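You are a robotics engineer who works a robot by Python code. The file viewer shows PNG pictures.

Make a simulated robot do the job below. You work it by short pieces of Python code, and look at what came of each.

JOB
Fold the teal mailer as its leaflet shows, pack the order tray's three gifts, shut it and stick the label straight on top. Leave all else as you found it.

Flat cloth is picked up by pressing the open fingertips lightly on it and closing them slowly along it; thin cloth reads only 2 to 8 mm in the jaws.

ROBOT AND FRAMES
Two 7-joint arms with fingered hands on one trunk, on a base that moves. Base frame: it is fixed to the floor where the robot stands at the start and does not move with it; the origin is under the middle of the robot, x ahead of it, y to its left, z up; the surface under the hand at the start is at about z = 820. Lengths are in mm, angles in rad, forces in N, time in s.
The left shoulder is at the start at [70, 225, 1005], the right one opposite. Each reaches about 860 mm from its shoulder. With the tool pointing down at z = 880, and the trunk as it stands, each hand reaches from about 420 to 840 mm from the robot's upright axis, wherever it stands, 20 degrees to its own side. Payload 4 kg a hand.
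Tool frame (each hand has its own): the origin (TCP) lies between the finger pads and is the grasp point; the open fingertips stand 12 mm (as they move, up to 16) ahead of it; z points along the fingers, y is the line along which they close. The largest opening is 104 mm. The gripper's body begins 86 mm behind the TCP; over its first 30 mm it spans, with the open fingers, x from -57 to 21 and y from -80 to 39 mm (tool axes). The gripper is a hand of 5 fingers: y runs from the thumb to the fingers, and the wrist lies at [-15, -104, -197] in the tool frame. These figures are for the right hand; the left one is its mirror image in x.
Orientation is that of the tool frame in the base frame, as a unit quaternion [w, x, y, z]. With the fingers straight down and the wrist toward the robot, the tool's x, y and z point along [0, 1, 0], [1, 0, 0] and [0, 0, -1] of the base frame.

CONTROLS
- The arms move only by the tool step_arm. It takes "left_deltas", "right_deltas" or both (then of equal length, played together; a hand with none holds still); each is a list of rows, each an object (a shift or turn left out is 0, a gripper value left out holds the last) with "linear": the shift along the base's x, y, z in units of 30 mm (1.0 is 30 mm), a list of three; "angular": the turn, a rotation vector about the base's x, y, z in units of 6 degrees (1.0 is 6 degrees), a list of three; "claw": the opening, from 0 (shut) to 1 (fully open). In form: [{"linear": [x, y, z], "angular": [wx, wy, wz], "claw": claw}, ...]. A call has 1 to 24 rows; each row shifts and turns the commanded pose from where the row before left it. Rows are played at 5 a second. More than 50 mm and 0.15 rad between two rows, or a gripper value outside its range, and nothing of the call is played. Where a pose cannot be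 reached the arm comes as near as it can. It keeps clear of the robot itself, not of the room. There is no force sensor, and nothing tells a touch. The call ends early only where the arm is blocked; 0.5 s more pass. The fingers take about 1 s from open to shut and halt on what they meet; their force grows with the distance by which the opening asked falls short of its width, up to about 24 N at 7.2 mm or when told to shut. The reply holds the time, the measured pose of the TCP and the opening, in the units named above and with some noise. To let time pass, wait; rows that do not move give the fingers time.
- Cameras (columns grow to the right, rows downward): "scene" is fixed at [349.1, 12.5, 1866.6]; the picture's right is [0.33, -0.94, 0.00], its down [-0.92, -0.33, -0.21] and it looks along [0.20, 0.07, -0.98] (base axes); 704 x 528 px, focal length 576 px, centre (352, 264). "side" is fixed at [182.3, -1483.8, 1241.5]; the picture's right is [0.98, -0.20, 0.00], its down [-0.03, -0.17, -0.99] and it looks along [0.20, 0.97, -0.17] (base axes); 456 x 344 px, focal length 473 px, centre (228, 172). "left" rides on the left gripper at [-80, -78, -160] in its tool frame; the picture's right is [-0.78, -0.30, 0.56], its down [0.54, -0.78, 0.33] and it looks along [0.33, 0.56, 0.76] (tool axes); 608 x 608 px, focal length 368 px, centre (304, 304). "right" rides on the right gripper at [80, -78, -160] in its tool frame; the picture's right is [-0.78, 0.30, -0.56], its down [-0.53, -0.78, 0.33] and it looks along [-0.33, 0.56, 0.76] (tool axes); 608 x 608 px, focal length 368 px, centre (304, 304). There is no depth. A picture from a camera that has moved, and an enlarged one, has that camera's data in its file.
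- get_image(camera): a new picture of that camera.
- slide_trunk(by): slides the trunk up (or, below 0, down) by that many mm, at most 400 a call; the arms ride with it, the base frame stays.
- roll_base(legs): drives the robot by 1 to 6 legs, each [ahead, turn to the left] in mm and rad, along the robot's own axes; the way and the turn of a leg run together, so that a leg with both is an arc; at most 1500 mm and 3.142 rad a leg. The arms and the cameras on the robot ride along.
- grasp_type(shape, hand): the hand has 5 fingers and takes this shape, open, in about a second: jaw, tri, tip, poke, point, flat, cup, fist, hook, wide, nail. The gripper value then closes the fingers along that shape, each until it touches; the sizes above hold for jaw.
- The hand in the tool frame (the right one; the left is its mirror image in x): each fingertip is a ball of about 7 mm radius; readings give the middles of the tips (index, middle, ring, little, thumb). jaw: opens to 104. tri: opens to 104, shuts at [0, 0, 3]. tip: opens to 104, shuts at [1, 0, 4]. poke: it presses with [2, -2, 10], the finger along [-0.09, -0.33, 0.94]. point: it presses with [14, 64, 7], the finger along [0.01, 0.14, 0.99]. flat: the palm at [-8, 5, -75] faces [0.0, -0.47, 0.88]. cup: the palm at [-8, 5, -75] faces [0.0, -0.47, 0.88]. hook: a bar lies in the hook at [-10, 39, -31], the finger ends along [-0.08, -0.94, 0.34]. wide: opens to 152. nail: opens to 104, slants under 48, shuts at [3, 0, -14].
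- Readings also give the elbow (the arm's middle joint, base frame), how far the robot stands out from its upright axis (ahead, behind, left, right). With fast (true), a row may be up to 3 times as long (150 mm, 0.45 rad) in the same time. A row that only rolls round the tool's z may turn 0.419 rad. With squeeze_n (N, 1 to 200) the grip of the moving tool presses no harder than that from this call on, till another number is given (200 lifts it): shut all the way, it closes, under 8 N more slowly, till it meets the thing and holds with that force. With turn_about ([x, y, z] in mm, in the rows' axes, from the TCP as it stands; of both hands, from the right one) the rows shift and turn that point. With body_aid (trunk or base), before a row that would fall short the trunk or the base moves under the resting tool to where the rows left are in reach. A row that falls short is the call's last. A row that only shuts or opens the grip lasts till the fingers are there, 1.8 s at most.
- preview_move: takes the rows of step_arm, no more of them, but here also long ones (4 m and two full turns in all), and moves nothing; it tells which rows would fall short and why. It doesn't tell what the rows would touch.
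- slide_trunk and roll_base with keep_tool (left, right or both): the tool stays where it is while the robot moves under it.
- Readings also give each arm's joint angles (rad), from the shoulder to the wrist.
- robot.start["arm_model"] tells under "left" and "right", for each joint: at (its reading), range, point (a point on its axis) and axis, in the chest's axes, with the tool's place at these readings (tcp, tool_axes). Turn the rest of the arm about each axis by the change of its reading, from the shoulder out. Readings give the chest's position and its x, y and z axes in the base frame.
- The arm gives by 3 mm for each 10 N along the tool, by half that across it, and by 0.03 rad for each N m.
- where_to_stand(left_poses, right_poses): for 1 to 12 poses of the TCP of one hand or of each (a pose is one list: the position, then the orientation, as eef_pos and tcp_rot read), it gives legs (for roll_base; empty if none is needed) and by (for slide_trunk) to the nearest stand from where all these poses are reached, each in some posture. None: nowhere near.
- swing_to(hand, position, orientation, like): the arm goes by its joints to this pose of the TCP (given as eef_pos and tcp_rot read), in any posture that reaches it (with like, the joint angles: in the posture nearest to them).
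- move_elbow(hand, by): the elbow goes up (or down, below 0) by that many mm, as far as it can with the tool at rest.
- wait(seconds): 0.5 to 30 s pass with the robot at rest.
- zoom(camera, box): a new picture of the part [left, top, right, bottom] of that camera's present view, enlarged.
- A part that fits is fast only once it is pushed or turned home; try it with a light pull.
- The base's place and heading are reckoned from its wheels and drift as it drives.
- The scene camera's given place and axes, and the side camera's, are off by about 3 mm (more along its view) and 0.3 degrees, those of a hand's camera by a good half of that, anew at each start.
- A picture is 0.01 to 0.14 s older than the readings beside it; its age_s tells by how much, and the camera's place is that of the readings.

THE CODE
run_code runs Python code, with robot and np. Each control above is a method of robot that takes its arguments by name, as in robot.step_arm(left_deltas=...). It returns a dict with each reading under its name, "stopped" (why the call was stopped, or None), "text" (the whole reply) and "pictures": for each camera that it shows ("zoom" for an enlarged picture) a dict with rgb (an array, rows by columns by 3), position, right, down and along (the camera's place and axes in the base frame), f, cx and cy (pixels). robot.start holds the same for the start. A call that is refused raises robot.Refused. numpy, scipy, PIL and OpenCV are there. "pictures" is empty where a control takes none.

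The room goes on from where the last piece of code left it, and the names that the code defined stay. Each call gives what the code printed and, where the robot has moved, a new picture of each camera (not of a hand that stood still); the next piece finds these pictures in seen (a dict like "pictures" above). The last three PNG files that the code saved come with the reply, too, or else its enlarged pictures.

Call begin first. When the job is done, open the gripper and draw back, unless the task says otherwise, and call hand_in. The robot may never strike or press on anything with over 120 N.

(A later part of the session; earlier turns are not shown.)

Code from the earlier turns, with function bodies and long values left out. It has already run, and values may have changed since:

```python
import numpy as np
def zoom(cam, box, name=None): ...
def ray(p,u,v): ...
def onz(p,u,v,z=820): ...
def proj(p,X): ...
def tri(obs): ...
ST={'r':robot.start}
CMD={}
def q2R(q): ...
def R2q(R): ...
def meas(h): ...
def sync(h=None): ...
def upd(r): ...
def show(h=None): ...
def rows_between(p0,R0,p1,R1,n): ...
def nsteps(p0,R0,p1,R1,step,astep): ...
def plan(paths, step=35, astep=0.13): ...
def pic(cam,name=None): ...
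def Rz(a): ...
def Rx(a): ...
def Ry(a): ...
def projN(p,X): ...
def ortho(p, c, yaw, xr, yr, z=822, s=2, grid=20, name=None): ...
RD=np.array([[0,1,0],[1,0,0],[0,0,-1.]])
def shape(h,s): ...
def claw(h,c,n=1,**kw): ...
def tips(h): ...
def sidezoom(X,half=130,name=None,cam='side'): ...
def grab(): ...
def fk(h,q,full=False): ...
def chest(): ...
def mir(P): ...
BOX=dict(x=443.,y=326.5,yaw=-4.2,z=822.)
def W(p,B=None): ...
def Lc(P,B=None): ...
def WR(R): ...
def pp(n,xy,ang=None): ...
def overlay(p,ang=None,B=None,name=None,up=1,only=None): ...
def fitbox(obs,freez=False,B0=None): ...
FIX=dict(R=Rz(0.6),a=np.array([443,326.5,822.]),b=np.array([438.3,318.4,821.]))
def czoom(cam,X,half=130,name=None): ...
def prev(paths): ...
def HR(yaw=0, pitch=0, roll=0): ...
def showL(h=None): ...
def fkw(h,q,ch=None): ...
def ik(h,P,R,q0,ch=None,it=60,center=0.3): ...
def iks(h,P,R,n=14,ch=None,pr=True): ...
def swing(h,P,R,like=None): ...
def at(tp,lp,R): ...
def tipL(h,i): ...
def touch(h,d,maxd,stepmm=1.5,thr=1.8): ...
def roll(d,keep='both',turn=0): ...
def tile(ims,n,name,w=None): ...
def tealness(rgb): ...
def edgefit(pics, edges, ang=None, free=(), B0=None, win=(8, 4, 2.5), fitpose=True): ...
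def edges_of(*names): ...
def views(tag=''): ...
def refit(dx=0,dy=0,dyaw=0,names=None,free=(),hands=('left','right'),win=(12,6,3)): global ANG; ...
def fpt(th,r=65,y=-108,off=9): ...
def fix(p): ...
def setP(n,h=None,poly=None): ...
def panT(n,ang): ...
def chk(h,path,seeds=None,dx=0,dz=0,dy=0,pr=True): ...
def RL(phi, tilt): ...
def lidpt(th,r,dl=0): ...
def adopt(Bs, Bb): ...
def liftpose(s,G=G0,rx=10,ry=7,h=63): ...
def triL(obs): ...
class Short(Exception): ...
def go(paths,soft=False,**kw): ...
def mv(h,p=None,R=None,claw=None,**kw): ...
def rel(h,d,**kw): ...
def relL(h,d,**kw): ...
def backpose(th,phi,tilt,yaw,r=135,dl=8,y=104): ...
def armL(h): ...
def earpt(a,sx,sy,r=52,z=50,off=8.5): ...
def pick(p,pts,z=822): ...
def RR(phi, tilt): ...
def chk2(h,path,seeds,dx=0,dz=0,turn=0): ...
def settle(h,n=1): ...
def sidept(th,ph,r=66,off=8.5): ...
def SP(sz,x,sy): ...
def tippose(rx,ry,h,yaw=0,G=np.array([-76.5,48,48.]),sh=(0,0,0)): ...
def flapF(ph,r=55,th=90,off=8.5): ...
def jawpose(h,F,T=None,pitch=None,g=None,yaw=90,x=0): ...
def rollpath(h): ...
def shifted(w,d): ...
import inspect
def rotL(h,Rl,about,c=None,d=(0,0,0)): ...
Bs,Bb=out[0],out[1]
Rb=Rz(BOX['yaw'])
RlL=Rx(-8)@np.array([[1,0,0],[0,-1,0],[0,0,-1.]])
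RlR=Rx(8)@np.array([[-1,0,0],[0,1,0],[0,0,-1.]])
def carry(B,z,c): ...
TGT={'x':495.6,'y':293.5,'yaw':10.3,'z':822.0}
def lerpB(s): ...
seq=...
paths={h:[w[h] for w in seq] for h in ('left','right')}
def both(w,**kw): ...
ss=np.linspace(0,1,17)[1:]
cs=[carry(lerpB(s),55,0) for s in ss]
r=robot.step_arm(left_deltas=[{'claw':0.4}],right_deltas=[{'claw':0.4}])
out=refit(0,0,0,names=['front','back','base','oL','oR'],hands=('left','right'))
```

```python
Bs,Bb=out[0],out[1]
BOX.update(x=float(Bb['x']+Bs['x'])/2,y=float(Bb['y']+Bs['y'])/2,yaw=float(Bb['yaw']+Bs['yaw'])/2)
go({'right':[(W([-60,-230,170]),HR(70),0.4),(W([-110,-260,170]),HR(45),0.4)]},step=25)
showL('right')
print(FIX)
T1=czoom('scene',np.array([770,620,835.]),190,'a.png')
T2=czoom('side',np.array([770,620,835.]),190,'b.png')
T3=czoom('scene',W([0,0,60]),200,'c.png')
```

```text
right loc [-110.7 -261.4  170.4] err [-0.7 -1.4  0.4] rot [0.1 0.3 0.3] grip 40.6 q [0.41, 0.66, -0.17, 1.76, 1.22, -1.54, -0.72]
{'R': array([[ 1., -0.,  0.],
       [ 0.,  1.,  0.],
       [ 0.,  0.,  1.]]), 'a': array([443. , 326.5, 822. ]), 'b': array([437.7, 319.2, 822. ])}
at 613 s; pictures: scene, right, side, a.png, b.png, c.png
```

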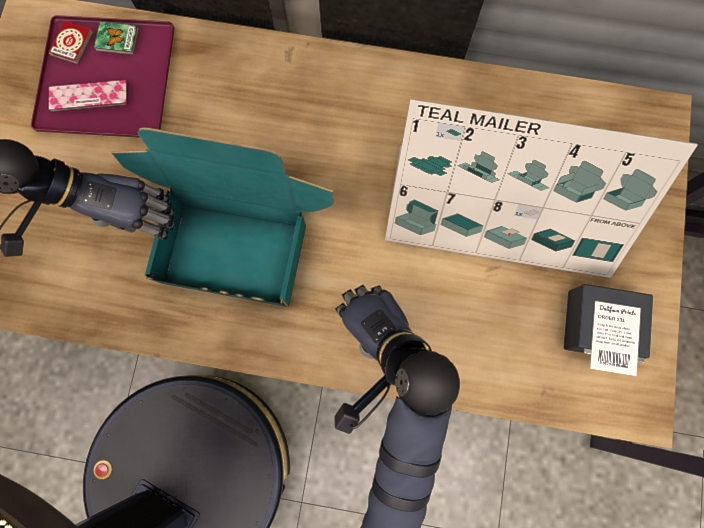

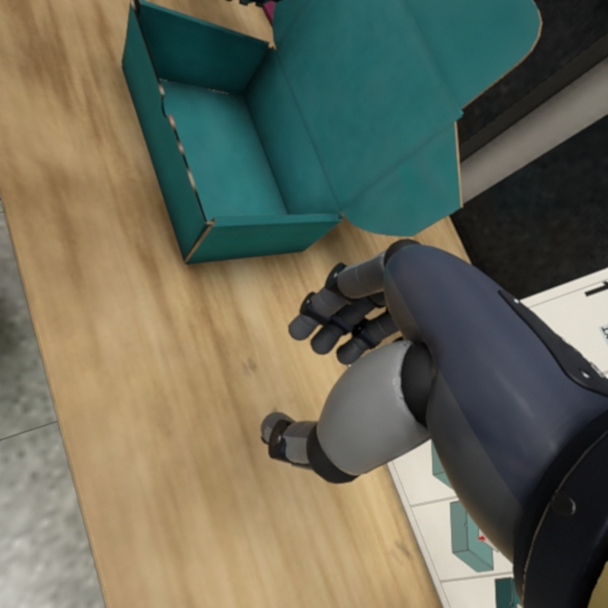

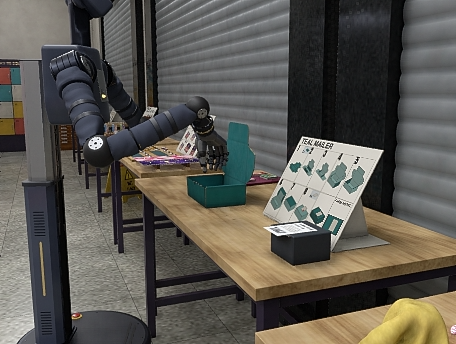

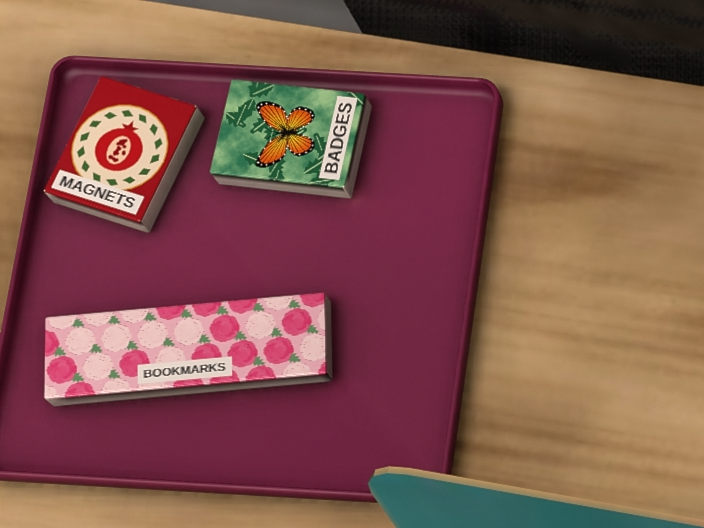

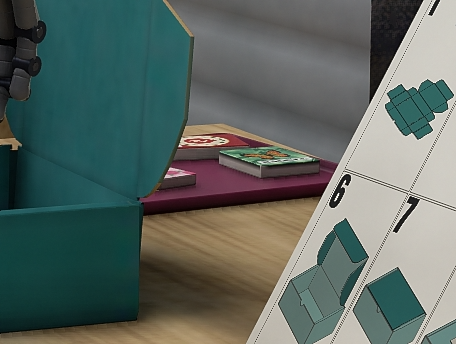

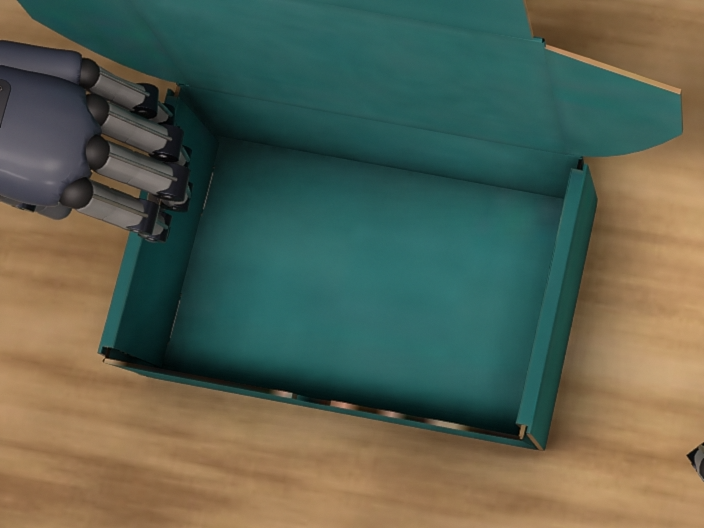

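```python
G={'book':[(45,318),(324,293),(326,373),(45,399)],'badge':[(232,80),(366,89),(345,186),(210,175)],'mag':[(100,77),(195,104),(144,221),(44,193)]}
bot={'book':((326,373),(334,380)),'badge':((345,186),(351,197)),'mag':((144,221),(152,232))}
for k,(t,b) in bot.items():
    pb=np.array(onz(T1,*b,823.))
    best=min((np.linalg.norm(np.array(onz(T1,*t,z))[:2]-pb[:2]),z) for z in np.arange(825,860,.5))
    print(k,best)
n_=np.array([np.cos(np.radians(10.3)),np.sin(np.radians(10.3)),0]); t_=np.array([-n_[1],n_[0],0])
def rect(p,px,z):
    P=np.array([onz(p,u,v,z) for u,v in px]); c=P.mean(0)
    e1=(P[1]-P[0]+P[2]-P[3])/2; e2=(P[3]-P[0]+P[2]-P[1])/2
    return c,np.linalg.norm(e1),np.degrees(np.arctan2(e1[1],e1[0])),np.linalg.norm(e2),np.degrees(np.arctan2(e2[1],e2[0])),P
for k in G:
    c,a,ya,b,yb,P=rect(T1,G[k],838)
    print(k,np.round(c,1),round(a,1),round(ya,1),round(b,1),round(yb,1),'n,t',round(c@n_),round(c@t_)); print(np.round(P,1))
for px in [(55,56),(503,80),(446,502),(0,480)]:
    P=np.array(onz(T1,*px,834)); print(np.round(P),round(P@n_),round(P@t_))
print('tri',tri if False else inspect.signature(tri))
```

```text
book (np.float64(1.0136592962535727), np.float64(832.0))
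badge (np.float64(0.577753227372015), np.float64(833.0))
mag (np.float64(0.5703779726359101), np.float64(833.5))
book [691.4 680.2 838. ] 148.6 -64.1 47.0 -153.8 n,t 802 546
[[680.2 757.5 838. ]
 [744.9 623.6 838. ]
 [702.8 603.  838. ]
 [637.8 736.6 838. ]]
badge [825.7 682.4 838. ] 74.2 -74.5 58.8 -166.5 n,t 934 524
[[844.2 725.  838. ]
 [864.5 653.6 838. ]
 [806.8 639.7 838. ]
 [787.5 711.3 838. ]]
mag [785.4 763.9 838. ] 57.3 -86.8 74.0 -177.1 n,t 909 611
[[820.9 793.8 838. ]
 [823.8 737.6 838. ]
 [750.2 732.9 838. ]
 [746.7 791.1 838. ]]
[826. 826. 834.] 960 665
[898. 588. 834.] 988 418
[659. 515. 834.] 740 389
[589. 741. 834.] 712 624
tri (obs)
at 613 s; pictures: none, as the robot has not moved
```

```python
def rob():
    x,y,hd=ST['r']['robot x, y, heading']; return np.array([x,y,0.]),np.degrees(hd)
def RP(p):
    o,hd=rob(); return o+Rz(hd)@np.array(p,float)
def RH(yaw): 
    o,hd=rob(); return Rz(hd+yaw)@RD
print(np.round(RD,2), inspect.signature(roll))
pa={'right':[(RP([330,-400,1000]),RH(25),0.4)],'left':[(RP([380,330,1000]),RH(-25),0.4)]}
pa={'right':[(CMD['right'][0],CMD['right'][1],0.4)]+pa['right'],'left':[(W([-50,200,170]),HR(-80),0.4)]+pa['left']}
_=prev(pa)
go(pa,step=30)
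showL('left'); showL('right')
```

```text
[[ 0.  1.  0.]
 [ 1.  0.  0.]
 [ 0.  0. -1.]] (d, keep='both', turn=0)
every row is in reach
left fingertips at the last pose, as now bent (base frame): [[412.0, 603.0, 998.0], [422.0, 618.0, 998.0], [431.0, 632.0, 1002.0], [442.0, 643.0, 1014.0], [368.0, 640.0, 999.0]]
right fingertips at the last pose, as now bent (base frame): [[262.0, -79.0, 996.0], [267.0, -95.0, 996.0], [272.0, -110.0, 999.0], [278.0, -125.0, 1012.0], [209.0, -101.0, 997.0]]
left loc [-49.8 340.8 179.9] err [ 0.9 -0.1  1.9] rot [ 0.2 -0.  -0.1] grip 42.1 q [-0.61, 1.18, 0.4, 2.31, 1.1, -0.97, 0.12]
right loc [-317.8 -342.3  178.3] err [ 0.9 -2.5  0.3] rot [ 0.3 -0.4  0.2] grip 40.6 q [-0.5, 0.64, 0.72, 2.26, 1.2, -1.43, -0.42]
at 616 s; pictures: scene, right, left, side
```

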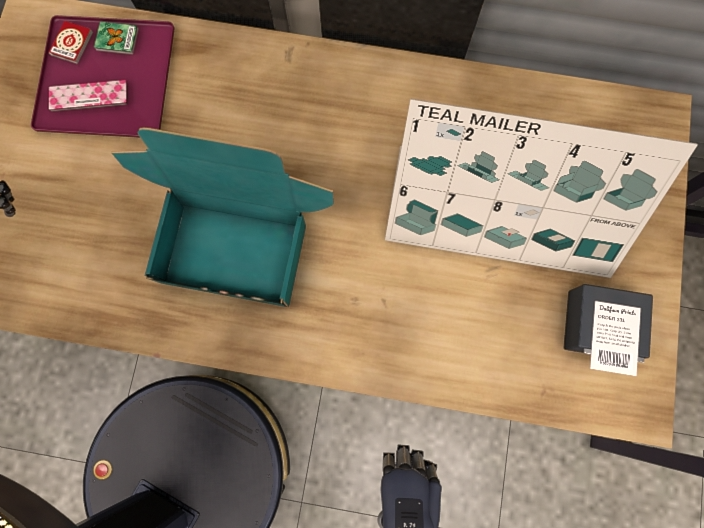

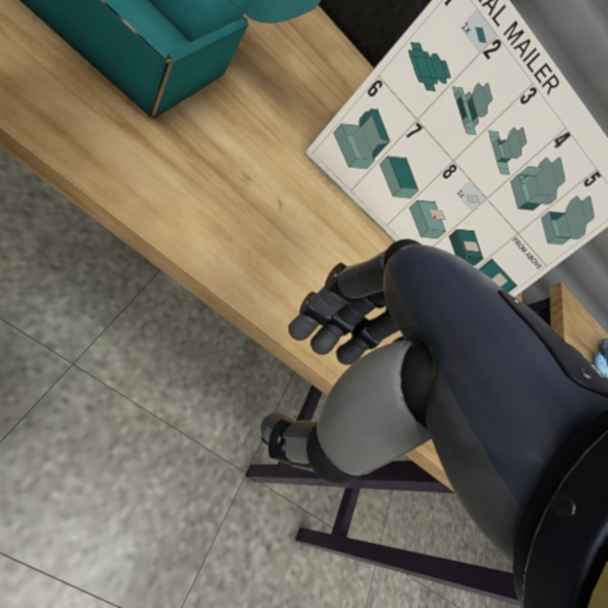

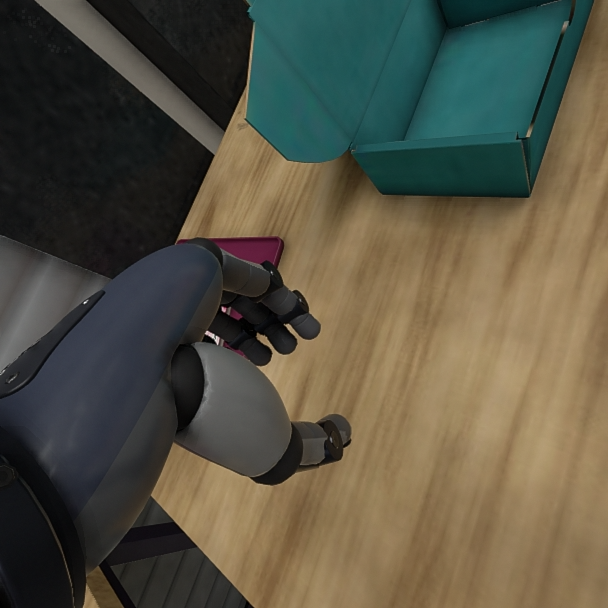

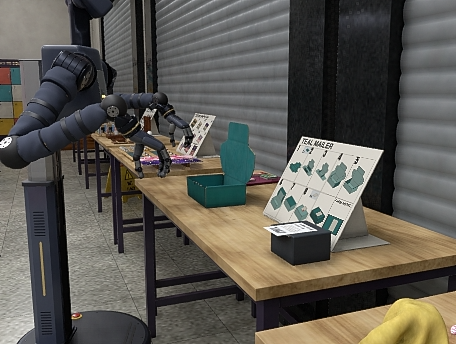

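```python
r=robot.roll_base(legs=[[0,0.324],[170,0]]); upd(r); sync('left'); sync('right')
print(r['stopped'], r['robot x, y, heading'], r['stands out'])
showL('left'); showL('right')
out=refit(0,0,0,names=['front','back','base','oL','oR'],hands=('left','right'))
```

```text
None [137.4, 376.0, 0.175] [449.0, 270.0, 611.0, 515.0]
left loc [ 31.7 479.9 180.8] err [0. 0. 0.] rot [0. 0. 0.] grip 42.1 q [-0.61, 1.18, 0.4, 2.31, 1.1, -0.97, 0.12]
right loc [  -5.5 -252.5  178.3] err [0. 0. 0.] rot [0. 0. 0.] grip 40.6 q [-0.5, 0.64, 0.72, 2.26, 1.2, -1.44, -0.42]
n 154 rms 1.28 {'x': 497.07, 'y': 294.53, 'yaw': 9.39, 'z': 822.0} {}
n 76 rms 0.58 {'x': 495.65, 'y': 289.73, 'yaw': 9.38, 'z': 822.0} {}
at 620 s; pictures: scene, right, left, side, 655_zoom.png
```

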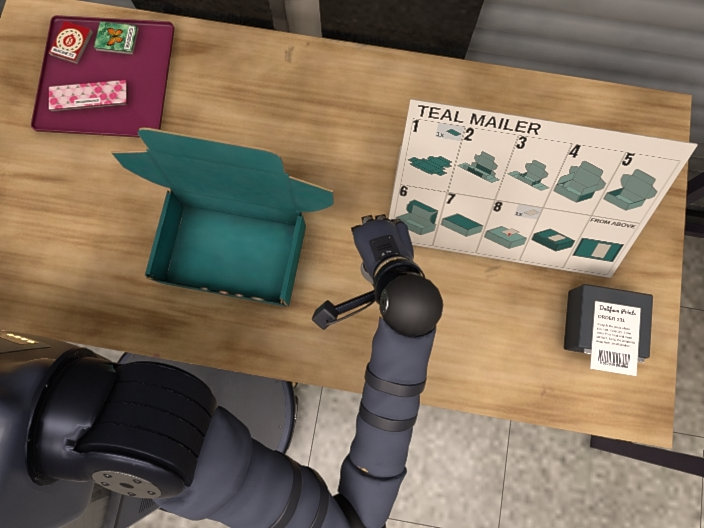

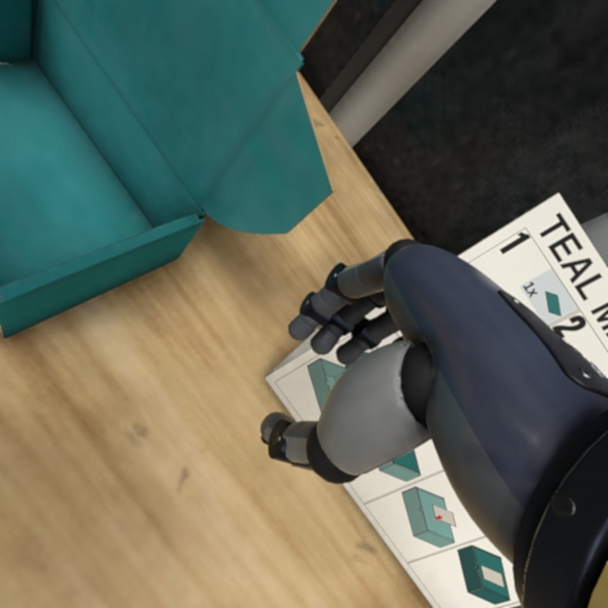

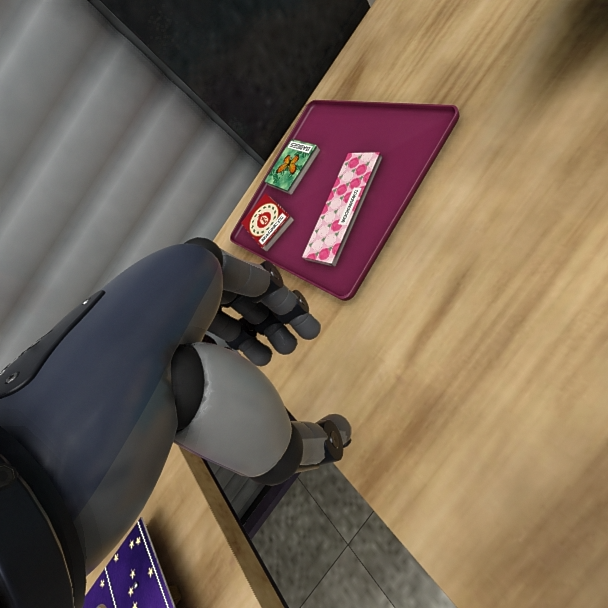

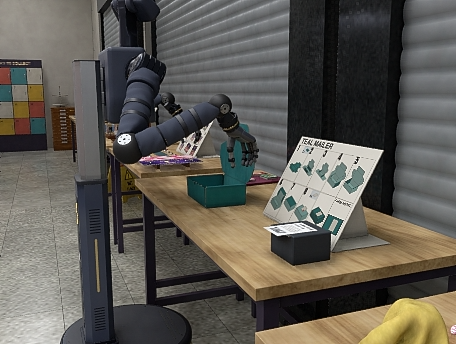

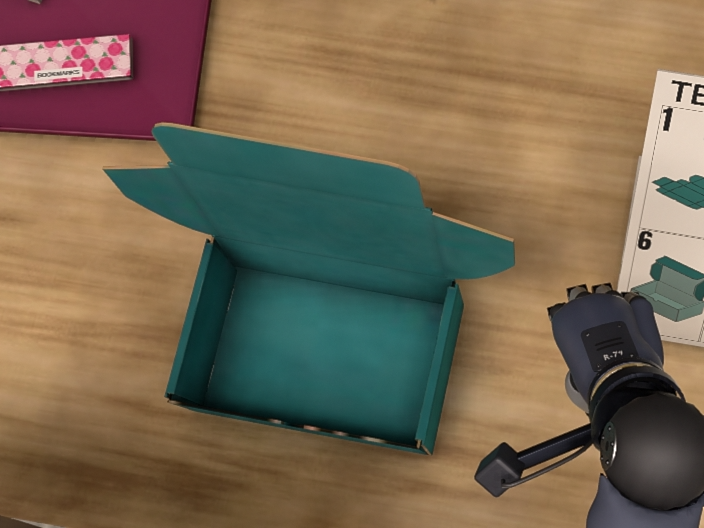

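```python
go({'right':[(RP([270,-430,1000]),RH(25),0.4)]},step=25)
r=robot.slide_trunk(by=-80); upd(r); sync('left'); sync('right'); print(r['stopped'],r['chest position'])
go({'left':[(CMD['left'][0]+[0,0,40],CMD['left'][1],0.8)]},step=25)
L1=pic('left','l1.png')
pa={'left':[(np.array([690,800,960.]),Rz(-5)@RD,0.8)]}
_=prev(pa); go(pa,step=30); show('left')
L2=pic('left','a.png')
u,v=proj(L2,np.array([790,710,833.])); print(u,v)
Z2=zoom('left',[int(u-130),int(v-130),int(u+130),int(v+130)],'b.png')
```

```text
None [134.9, 378.4, 1226.9]
every row is in reach
left fingertips at the last pose, as now bent (base frame): [[737.0, 788.0, 956.0], [740.0, 805.0, 956.0], [741.0, 822.0, 960.0], [744.0, 837.0, 975.0], [641.0, 803.0, 957.0]]
left pos [689.7 800.1 961.4] err [-0.3  0.1  1.4] roterr(deg) [-0.1  0.4  0.2] grip 84.2 jaw t 625.2
424.2659876549225 249.28062513217537
at 625 s; pictures: scene, right, left, side, l1.png, a.png, b.png
```

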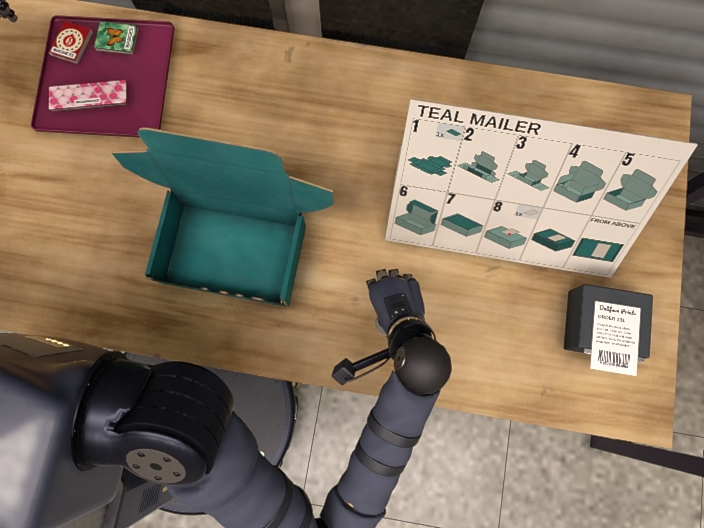

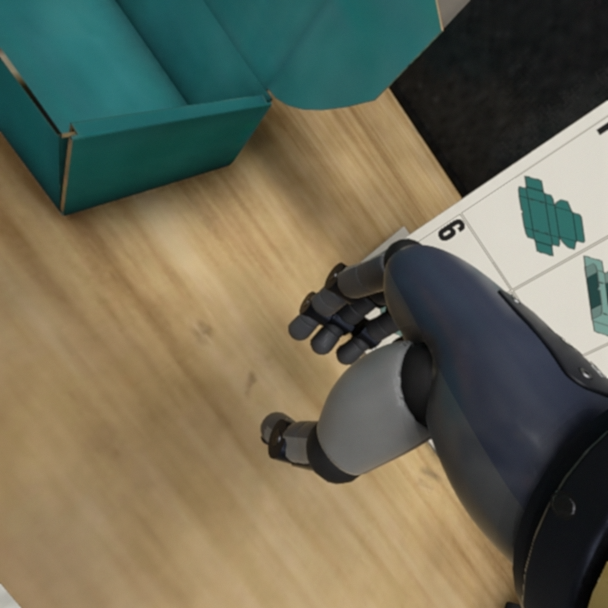

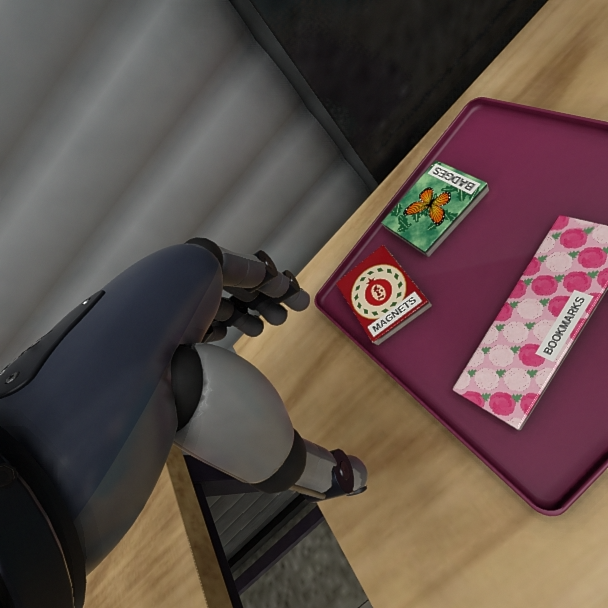

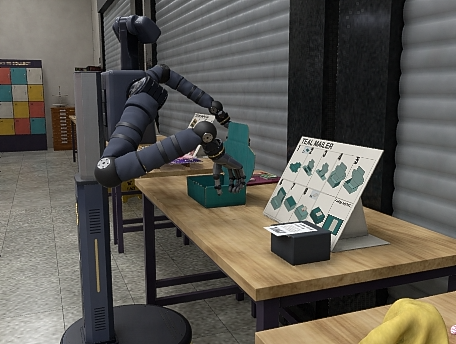

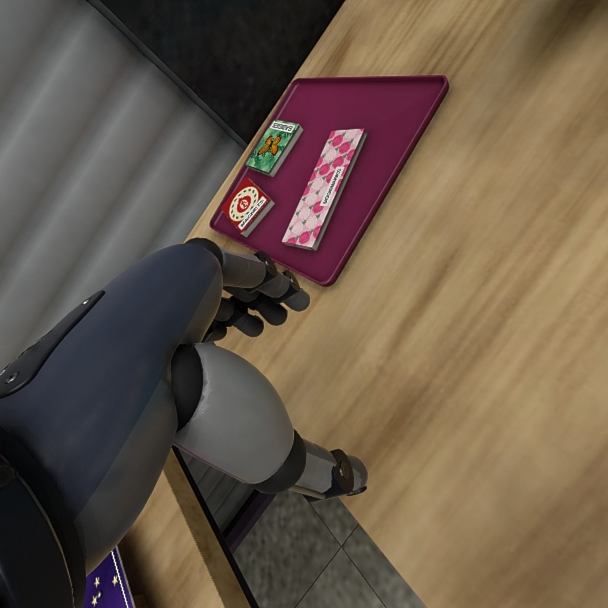

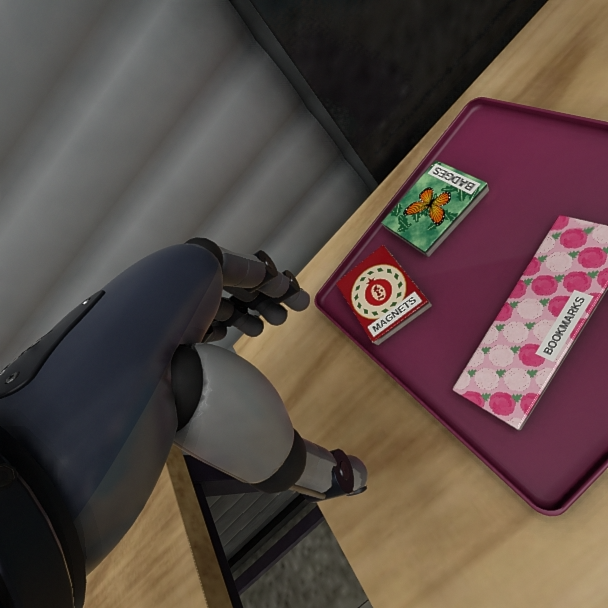

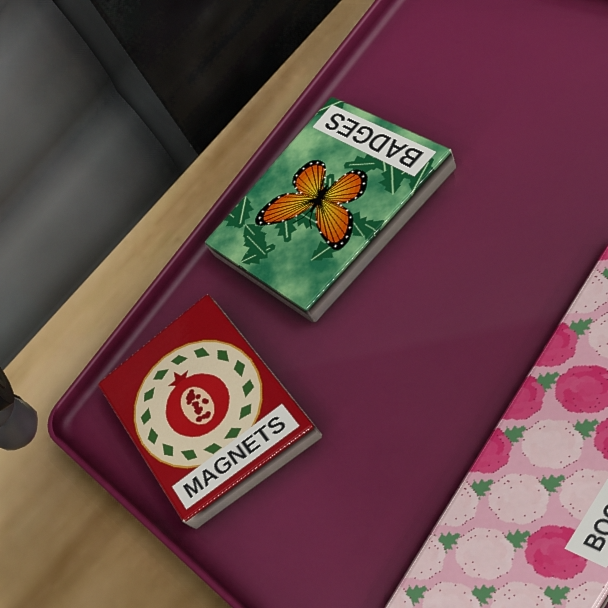

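```python
obs={'book FR':[(L1,330,130),(L2,559,215),(T1,324,293)],'book NL':[(L1,313,248),(L2,519,428),(T1,45,399)],'book FL':[(L1,282,242),(L2,453,390),(T1,45,318)],
'badge FR':[(L1,274,120),(Z2,330,97),(T1,366,89)],'badge NR':[(L1,300,124),(Z2,450,149),(T1,345,186)],'badge NL':[(L1,270,173),(Z2,306,312),(T1,210,175)],'badge FL':[(L1,247,166),(Z2,205,242),(T1,232,80)],
'mag FR':[(L1,245,178),(Z2,208,293),(T1,195,104)],'mag NR':[(L1,272,198),(Z2,315,425),(T1,144,221)],'mag NL':[(L1,243,231),(Z2,186,524),(T1,44,193)],'mag FL':[(L1,221,209),(Z2,98,384),(T1,100,77)]}
for k,o in obs.items():
    try: print(k,tri(o[:2]), np.round(np.array(onz(*o[1],834))-np.array(onz(*o[2],834)),1))
    except Exception as e: print(e); break
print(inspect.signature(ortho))
```

```text
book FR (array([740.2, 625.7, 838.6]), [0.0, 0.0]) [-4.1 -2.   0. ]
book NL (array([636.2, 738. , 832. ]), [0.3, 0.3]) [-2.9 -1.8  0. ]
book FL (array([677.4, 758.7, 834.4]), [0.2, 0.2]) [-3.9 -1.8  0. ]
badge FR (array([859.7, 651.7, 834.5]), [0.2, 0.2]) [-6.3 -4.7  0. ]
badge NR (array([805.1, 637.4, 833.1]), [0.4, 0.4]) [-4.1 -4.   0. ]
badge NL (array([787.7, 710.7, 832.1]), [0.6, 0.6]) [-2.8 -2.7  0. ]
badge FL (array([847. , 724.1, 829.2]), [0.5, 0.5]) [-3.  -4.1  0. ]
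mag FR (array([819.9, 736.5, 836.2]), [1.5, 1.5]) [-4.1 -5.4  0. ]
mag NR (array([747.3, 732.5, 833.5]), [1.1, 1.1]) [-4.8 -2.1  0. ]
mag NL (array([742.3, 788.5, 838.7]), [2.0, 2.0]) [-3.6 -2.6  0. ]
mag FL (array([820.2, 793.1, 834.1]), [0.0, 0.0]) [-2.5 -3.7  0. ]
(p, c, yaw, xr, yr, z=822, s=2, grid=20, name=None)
at 625 s; pictures: none, as the robot has not moved
```

```python
ortho(L2,np.array([790,700,834.]),10.3,(-120,120),(-120,140),z=834,s=3,grid=20,name='a.png')
GZ={'book':[(453,390),(559,215)]}
for k,px in {'badge':[(205,242),(330,97),(450,149),(306,312)],'mag':[(98,384),(208,293),(315,425),(186,524)]}.items():
    c,a,ya,b,yb,P=rect(Z2,px,834)
    print(k,np.round(c,1),round(a,1),round(ya,1),round(b,1),round(yb,1),'n,t',np.round(P@n_,1),np.round(P@t_,1))
for px in [(50,425),(100,350),(200,226),(300,104),(370,15),(60,450),(150,535),(225,600)]:
    P=np.array(onz(Z2,*px,834)); print(px,round(P@n_,1),round(P@t_,1))
P=np.array([onz(L2,*px,834) for px in [(453,390),(559,215),(519,428)]]); print(P)
```

```text
badge [823.5 681.1 834. ] 74.8 -76.5 57.7 -167.2 n,t [958.9 962.8 905.6 900.9] [561.2 487.1 484.1 559.3]
mag [783.4 763.3 834. ] 58.0 -88.2 75.1 -178.8 n,t [948.9 939.8 866.1 874.2] [633.7 576.3 588.2 645.6]
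(50, 425) 952.6 660.7
(100, 350) 960.6 623.0
(200, 226) 966.8 557.3
(300, 104) 971.9 495.0
(370, 15) 976.6 451.7
(60, 450) 939.6 664.3
(150, 535) 881.5 658.6
(225, 600) 843.0 653.3
[[677.5 758.6 834. ]
 [742.4 624.  834. ]
 [636.1 737.6 834. ]]
at 625 s; pictures: a.png
```

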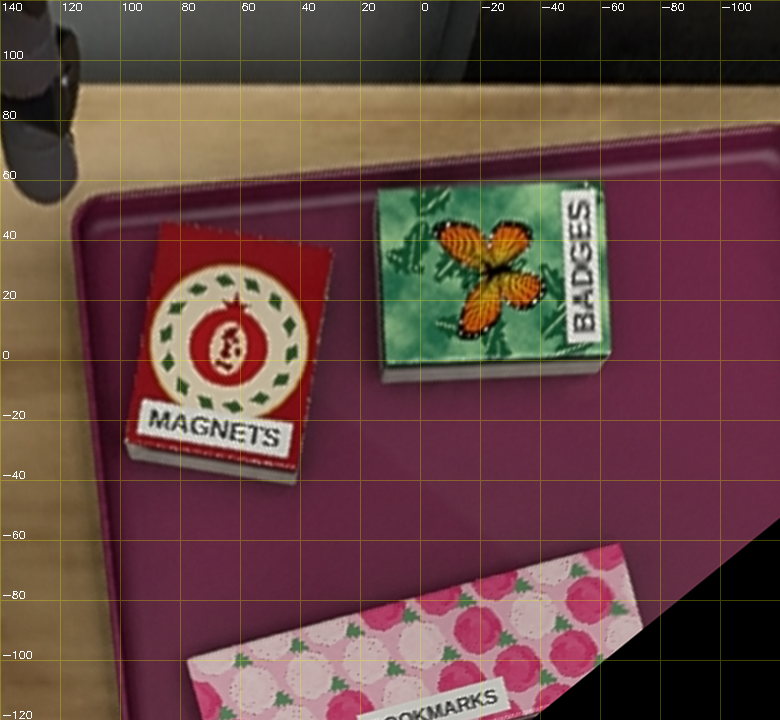

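```python
adopt(out[0],out[1]); print(BOX, FIX['b']-FIX['a'])
cB=np.array([689.3,680.8,0]); Rk=Rz(25.7)@RD
pB=cB+Rz(25.7)@np.array([0,-5,0])
def Z(p,z): return np.array([p[0],p[1],z],float)
pa={'left':[(Z(pB,900),Rk,.68),(Z(pB,840),Rk,.68),(Z(pB,950),Rk,.68),(W([-20,330,130]),HR(0),.68),(W([10,-5,130]),HR(0),.68),(W([10,-5,18]),HR(0),.68)]}
_=prev(pa)
go({'left':[(Z(pB,960),Rk,.68),(Z(pB,880),Rk,.68)]},step=20); show('left')
print(np.round(tips('left'),1))
```

```text
{'x': np.float64(495.65008289013923), 'y': np.float64(289.7336722808995), 'yaw': np.float64(9.381035311834642), 'z': 822.0} [ -6.7 -12.1   0. ]
left hand would fall short: row 1, 2, 3, 4, 5, 6 (row 1: joint 1, 2 at its end (1 is at the shoulder); short by 42.0 mm and 0.175 rad; another posture of the arm reaches the last pose; with body_aid the robot looks for a place from which the rows are in reach)
left fingertips at the last pose, as now bent (base frame): [[555.0, 287.0, 836.0], [553.0, 304.0, 836.0], [550.0, 321.0, 840.0], [549.0, 336.0, 855.0], [458.0, 277.0, 837.0]]
!! ['left hand out of reach, approached as far as the arm can: row 7 (row 7: joint 1, 2 at its end (1 is at the shoulder); short by 6.0 mm and 0.017 rad)']
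Traceback (most recent call last):
  File "code116", line 7, in <module>
    go({'left':[(Z(pB,960),Rk,.68),(Z(pB,880),Rk,.68)]},step=20); show('left')
    ~~^^^^^^^^^^^^^^^^^^^^^^^^^^^^^^^^^^^^^^^^^^^^^^^^^^^^^^^^^^
  File "code44", line 6, in go
    if not ok and not soft: raise Short('move fell short')
                            ^^^^^^^^^^^^^^^^^^^^^^^^^^^^^^
Short: move fell short
at 627 s; pictures: scene, left, side
```

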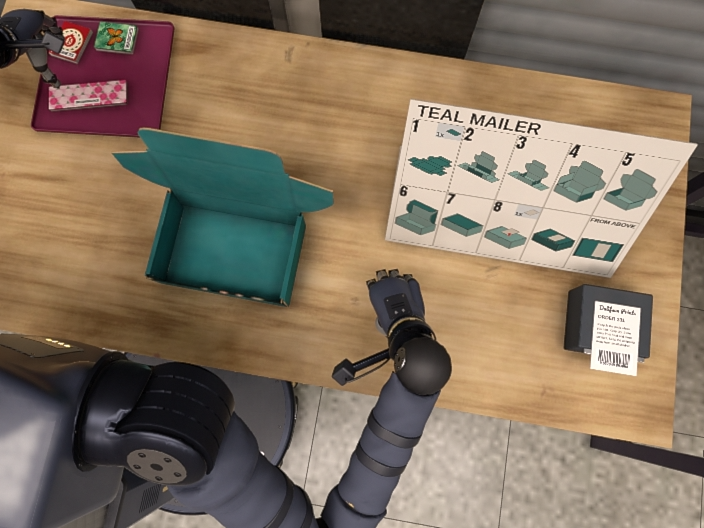

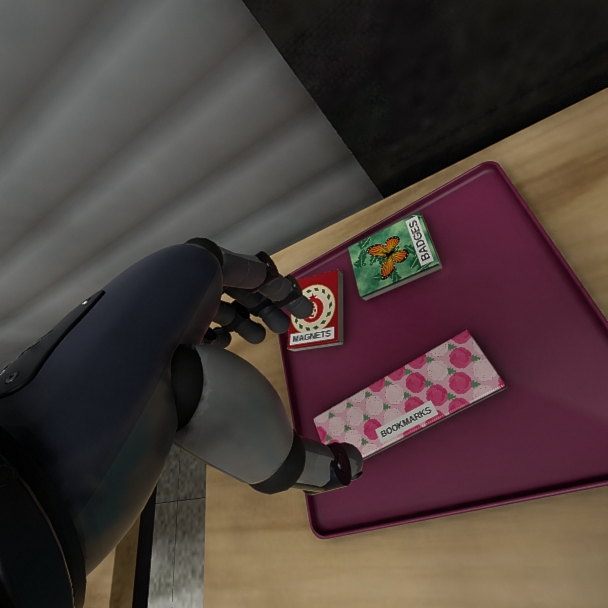

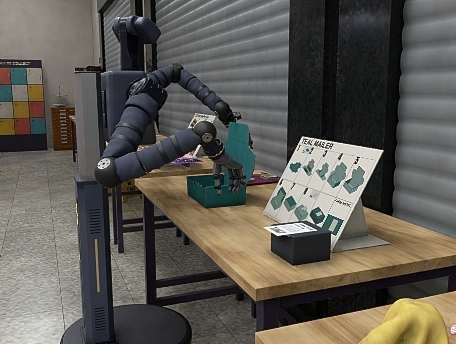

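```python
sync('left'); showL('left'); print(ST['r']['left_elbow'] if 'left_elbow' in ST['r'] else [k for k in ST['r'] if k.startswith('left')])
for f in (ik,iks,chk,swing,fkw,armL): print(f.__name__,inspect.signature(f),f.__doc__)
print([ (j['range']) for j in robot.start['arm_model']['left']['joints']] if 'joints' in robot.start['arm_model']['left'] else robot.start['arm_model']['left'])
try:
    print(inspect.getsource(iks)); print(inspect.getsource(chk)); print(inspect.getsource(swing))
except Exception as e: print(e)
```

```text
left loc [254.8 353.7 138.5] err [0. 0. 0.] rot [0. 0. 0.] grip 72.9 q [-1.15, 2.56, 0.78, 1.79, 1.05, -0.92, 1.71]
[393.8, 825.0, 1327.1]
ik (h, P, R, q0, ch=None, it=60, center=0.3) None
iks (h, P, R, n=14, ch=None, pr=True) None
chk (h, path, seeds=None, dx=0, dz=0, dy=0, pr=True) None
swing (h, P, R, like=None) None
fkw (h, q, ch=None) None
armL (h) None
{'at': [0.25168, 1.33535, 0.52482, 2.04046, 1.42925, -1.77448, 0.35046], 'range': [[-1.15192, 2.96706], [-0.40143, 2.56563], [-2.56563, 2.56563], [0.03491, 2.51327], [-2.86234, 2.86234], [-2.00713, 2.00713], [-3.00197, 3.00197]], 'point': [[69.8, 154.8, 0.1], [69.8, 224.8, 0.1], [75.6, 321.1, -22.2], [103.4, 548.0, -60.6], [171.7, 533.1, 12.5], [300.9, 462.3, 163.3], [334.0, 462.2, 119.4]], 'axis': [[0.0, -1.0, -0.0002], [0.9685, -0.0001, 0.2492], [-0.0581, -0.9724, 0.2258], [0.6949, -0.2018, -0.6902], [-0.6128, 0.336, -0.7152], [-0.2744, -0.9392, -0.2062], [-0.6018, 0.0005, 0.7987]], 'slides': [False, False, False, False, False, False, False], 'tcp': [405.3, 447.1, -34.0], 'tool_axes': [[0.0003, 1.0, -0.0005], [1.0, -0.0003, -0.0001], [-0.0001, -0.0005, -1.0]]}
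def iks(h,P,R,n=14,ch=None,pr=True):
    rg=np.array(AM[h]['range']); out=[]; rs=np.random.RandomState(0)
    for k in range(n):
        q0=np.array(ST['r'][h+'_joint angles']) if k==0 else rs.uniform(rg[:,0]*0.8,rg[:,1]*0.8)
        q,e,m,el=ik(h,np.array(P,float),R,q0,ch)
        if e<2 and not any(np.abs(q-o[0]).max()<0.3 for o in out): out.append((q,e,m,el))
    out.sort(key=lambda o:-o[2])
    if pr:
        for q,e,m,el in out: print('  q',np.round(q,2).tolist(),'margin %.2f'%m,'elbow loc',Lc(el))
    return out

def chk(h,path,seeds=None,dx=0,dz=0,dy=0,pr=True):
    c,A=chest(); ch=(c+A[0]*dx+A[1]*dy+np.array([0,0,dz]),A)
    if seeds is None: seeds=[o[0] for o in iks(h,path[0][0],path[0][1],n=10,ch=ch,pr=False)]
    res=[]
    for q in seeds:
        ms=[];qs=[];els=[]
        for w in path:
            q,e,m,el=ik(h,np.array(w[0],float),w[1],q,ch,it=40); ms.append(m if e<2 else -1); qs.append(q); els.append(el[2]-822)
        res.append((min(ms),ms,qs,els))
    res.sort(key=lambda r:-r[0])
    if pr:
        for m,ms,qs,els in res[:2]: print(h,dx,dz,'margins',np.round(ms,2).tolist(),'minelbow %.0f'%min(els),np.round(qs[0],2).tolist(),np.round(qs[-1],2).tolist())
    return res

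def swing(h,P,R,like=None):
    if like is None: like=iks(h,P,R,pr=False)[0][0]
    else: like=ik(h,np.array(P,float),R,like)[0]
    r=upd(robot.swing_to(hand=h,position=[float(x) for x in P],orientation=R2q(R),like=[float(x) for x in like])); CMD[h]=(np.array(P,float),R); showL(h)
at 627 s; pictures: none, as the robot has not moved
```

```python
path=[(Z(pB,950),Rk),(Z(pB,840),Rk),(Z(pB,950),Rk),(W([-20,330,130]),HR(0)),(W([0,160,130]),HR(0)),(W([10,-5,130]),HR(0)),(W([10,-5,18]),HR(0))]
for dx,dz in ((0,0),(0,80),(0,-80),(-80,0)):
    res=chk('left',path,dx=dx,dz=dz)
_=iks('left',Z(pB,950),Rk)
```

```text
left 0 0 margins [0.57, 0.35, 0.57, -1.0, 0.12, 0.09, 0.09] minelbow 326 [1.54, 0.74, -1.76, 1.77, -2.3, 1.25, -1.65] [1.45, -0.31, -2.09, 1.73, -2.32, 1.5, -0.89]
left 0 0 margins [0.53, 0.67, 0.52, -1.0, 0.11, 0.19, 0.16] minelbow 126 [1.14, 0.72, -1.22, 1.77, 0.65, -1.47, 1.25] [0.55, -0.14, -1.41, 1.73, -0.12, -1.85, 1.36]
left 0 80 margins [0.61, 0.82, 0.59, -1.0, 0.23, 0.07, 0.19] minelbow 150 [0.85, 0.64, -1.05, 1.68, 0.43, -1.4, 1.16] [0.12, -0.21, -1.12, 1.56, -0.56, -1.49, 1.07]
left 0 80 margins [0.58, 0.82, 0.59, -1.0, 0.23, 0.07, 0.19] minelbow 150 [0.77, 0.59, -0.93, 1.68, 0.37, -1.43, 1.09] [0.12, -0.21, -1.12, 1.56, -0.56, -1.49, 1.07]
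left 0 -80 margins [0.67, 0.5, 0.67, -1.0, 0.08, 0.14, 0.08] minelbow 292 [1.71, 0.75, -1.74, 1.8, -2.13, 1.33, -1.73] [1.73, -0.32, -1.99, 1.85, -2.09, 1.47, -0.86]
left 0 -80 margins [0.48, 0.57, 0.48, -1.0, 0.08, 0.17, 0.16] minelbow 198 [1.41, 0.75, -1.35, 1.8, 0.86, -1.52, 1.28] [1.27, -0.19, -1.72, 1.85, 0.67, -1.85, 1.96]
left -80 0 margins [0.65, 0.81, 0.63, 0.02, 0.25, 0.28, 0.28] minelbow 164 [1.17, 0.55, -1.16, 1.41, 0.65, -1.36, 1.06] [0.74, -0.12, -1.38, 1.56, 0.07, -1.69, 1.38]
left -80 0 margins [0.61, 0.8, 0.63, 0.02, 0.25, 0.28, 0.28] minelbow 164 [1.1, 0.52, -1.05, 1.41, 0.58, -1.4, 1.0] [0.74, -0.12, -1.38, 1.56, 0.07, -1.69, 1.38]
  q [1.54, 0.74, -1.76, 1.77, -2.3, 1.25, -1.65] margin 0.57 elbow loc [-22.  583.9 389. ]
  q [1.11, 0.71, -1.19, 1.77, 0.64, -1.48, 1.23] margin 0.52 elbow loc [-39.9 576.6 291.5]
  q [0.77, 0.51, -0.69, 1.77, 0.36, -1.66, 0.92] margin 0.35 elbow loc [-60.5 524.3 201.1]
at 627 s; pictures: none, as the robot has not moved
```

```python
r=robot.roll_base(legs=[[-80,0]]); upd(r); sync('left'); sync('right'); print(r['stopped'], r['robot x, y, heading'])
r=robot.move_elbow(hand='left',by=-250); upd(r); print(r['stopped'], r['text'][:300]); sync('left'); showL('left'); print(ST['r']['left_elbow'])
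```

```text
None [60.1, 363.7, 0.178]
None time_s: 629.3
left_eef_pos: [612.4, 664.7, 960.3]
left_tcp_rot: [-0.002, 0.544, 0.839, 0.001]
left_grip_width: 72.9
left_shape: jaw
left_fingertips: [[-6.3, 41.6, 4.2], [10.9, 42.4, 4.1], [27.4, 43.3, 0.4], [43.2, 44.9, -13.5], [0.7, -42.7, 2.8]]
left_joint angles: [-1.152, 2.566, 0.782, 1.789, 1.05
left loc [176.3 350.9 138.3] err [0. 0. 0.] rot [0. 0. 0.] grip 72.9 q [-1.15, 2.57, 0.78, 1.79, 1.05, -0.92, 1.71]
[314.7, 811.4, 1325.9]
at 629 s; pictures: scene, right, left, side
```

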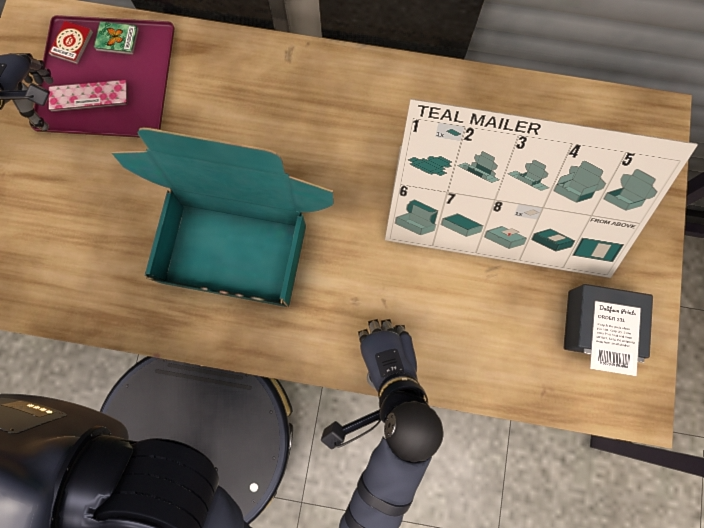

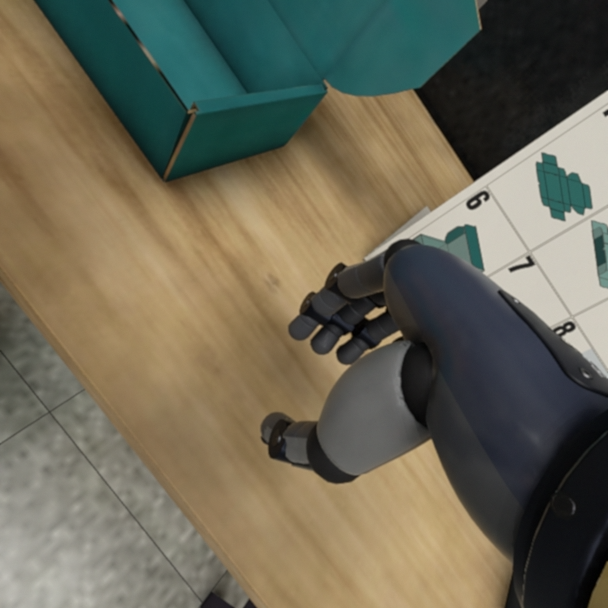

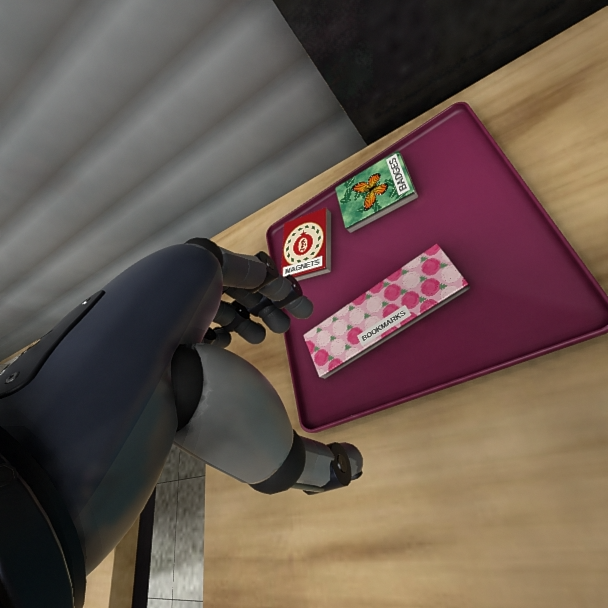

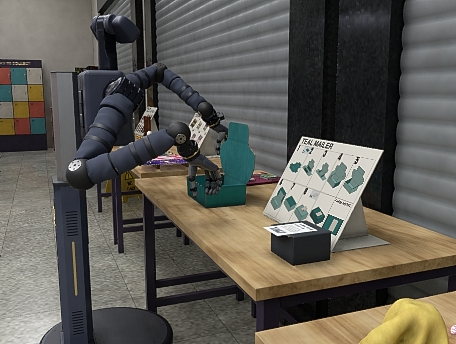

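```python
pa={'left':[(np.array([590,790,1010.]),Rz(0)@RD,.68)]}
_=prev(pa); go(pa,step=25); showL('left')
q0=np.array(ST['r']['left_joint angles'])
Pt=np.array([620,740,1010.])
sols=iks('left',Pt,Rz(10)@RD)
o=fkw('left',q0); print(type(o),len(o))
for q1,e,m,el in sols:
    print(np.round(q1,2))
    for s in np.linspace(0,1,7):
        o=fkw('left',q0+(q1-q0)*s); print('   ',np.round(o[0]), np.round(o[1][:,2],2))
```

```text
every row is in reach
left fingertips at the last pose, as now bent (base frame): [[631.0, 783.0, 1006.0], [632.0, 800.0, 1006.0], [632.0, 817.0, 1010.0], [634.0, 832.0, 1023.0], [546.0, 789.0, 1008.0]]
left loc [173.6 476.1 189.7] err [-1.  -2.1  1.7] rot [-0.4  0.1  0.2] grip 72.9 q [-0.94, 2.21, 0.63, 1.71, 1.51, -0.56, 0.63]
  q [1.55, 0.95, -1.6, 1.7, -2.07, 1.08, -2.26] margin 0.74 elbow loc [-150.9  631.6  397.9]
  q [1.16, 0.89, -1.05, 1.7, 0.91, -1.3, 0.73] margin 0.71 elbow loc [-152.1  620.   322.2]
  q [0.88, 0.71, -0.6, 1.7, 0.72, -1.5, 0.53] margin 0.50 elbow loc [-149.   581.   250.5]
  q [-0.97, 2.41, 0.63, 1.7, 1.32, -0.62, 1.12] margin 0.15 elbow loc [-139.1  585.5  532.1]
  q [-0.92, 2.48, 0.52, 1.7, -1.78, 0.54, -1.99] margin 0.09 elbow loc [-136.1  570.   550.3]
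<class 'tuple'> 4
[ 1.6  0.9 -1.6  1.7 -2.1  1.1 -2.3]
    [ 590.  786. 1014.] [ 0. -0. -1.]
    [ 588.  961. 1113.] [ 0.4  0.6 -0.7]
    [ 563. 1013. 1159.] [ 0.8  0.7 -0.1]
    [ 571.  943. 1140.] [0.9 0.1 0.3]
    [ 586.  801. 1082.] [ 0.7 -0.7  0.2]
    [ 586.  704. 1011.] [ 0.2 -0.8 -0.5]
    [ 620.  740. 1010.] [ 0. -0. -1.]
[ 1.2  0.9 -1.1  1.7  0.9 -1.3  0.7]
    [ 590.  786. 1014.] [ 0. -0. -1.]
    [ 531.  927. 1050.] [ 0.   0.1 -1. ]
    [ 470.  994. 1034.] [ 0.  0. -1.]
    [453. 989. 987.] [ 0.  -0.1 -1. ]
    [491. 928. 952.] [-0.  -0.1 -1. ]
    [557. 837. 958.] [-0.  -0.1 -1. ]
    [ 620.  740. 1010.] [ 0. -0. -1.]
[ 0.9  0.7 -0.6  1.7  0.7 -1.5  0.5]
    [ 590.  786. 1014.] [ 0. -0. -1.]
    [ 533.  927. 1049.] [ 0.   0.1 -1. ]
    [ 470.  997. 1034.] [ 0.   0.1 -1. ]
    [449. 999. 987.] [-0.  0. -1.]
    [482. 945. 949.] [-0.  -0.1 -1. ]
    [550. 852. 953.] [-0.  -0.1 -1. ]
    [ 620.  740. 1010.] [ 0. -0. -1.]
[-1.   2.4  0.6  1.7  1.3 -0.6  1.1]
    [ 590.  786. 1014.] [ 0. -0. -1.]
    [ 595.  779. 1013.] [-0. -0. -1.]
    [ 600.  772. 1012.] [-0. -0. -1.]
    [ 605.  764. 1012.] [-0. -0. -1.]
    [ 610.  756. 1011.] [-0. -0. -1.]
    [ 615.  748. 1011.] [-0. -0. -1.]
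    [ 620.  740. 1010.] [ 0. -0. -1.]
[-0.9  2.5  0.5  1.7 -1.8  0.5 -2. ]
    [ 590.  786. 1014.] [ 0. -0. -1.]
    [ 649.  815. 1053.] [ 0.4  0.5 -0.7]
    [ 695.  786. 1106.] [ 0.9  0.4 -0.2]
    [ 703.  715. 1128.] [ 1.  -0.2  0.1]
    [ 672.  657. 1097.] [ 0.6 -0.8 -0.1]
    [ 631.  665. 1038.] [ 0.2 -0.7 -0.7]
    [ 620.  740. 1010.] [ 0. -0. -1.]
at 631 s; pictures: scene, left, side
```

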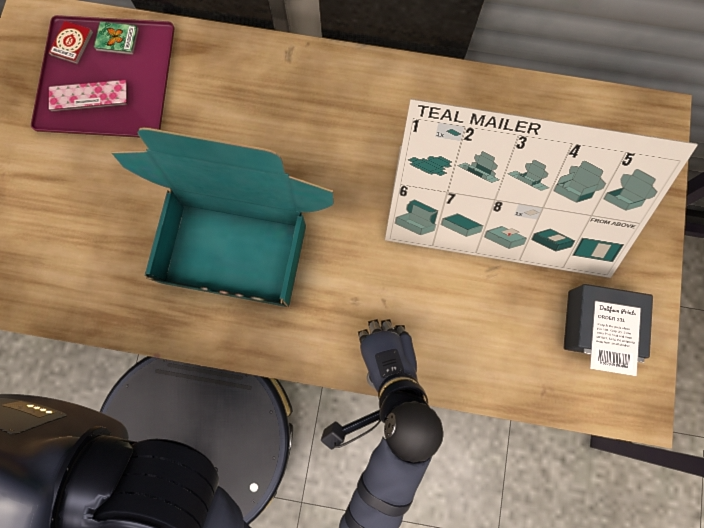

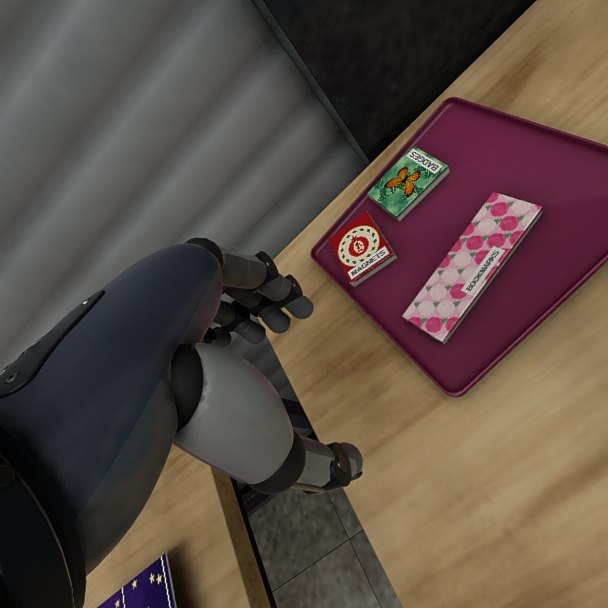

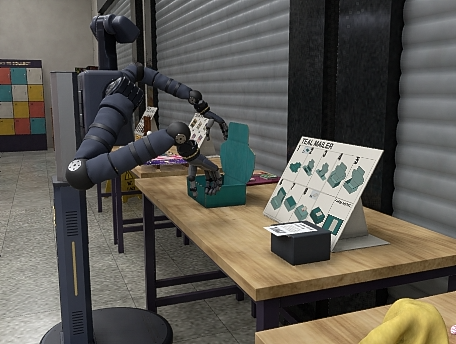

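```python
print(ST['r']['left_elbow'])
r=robot.move_elbow(hand='left',by=-250); upd(r); print(r['stopped']); showL('left'); print(ST['r']['left_elbow'])
```

```text
[212.9, 884.1, 1333.3]
None
left loc [174.1 475.5 189.9] err [-0.5 -2.6  1.9] rot [-0.3 -0.   0.2] grip 72.9 q [-1.09, 2.11, 0.89, 1.71, 1.42, -0.7, 0.61]
[204.3, 897.1, 1293.7]
at 632 s; pictures: scene, side
```

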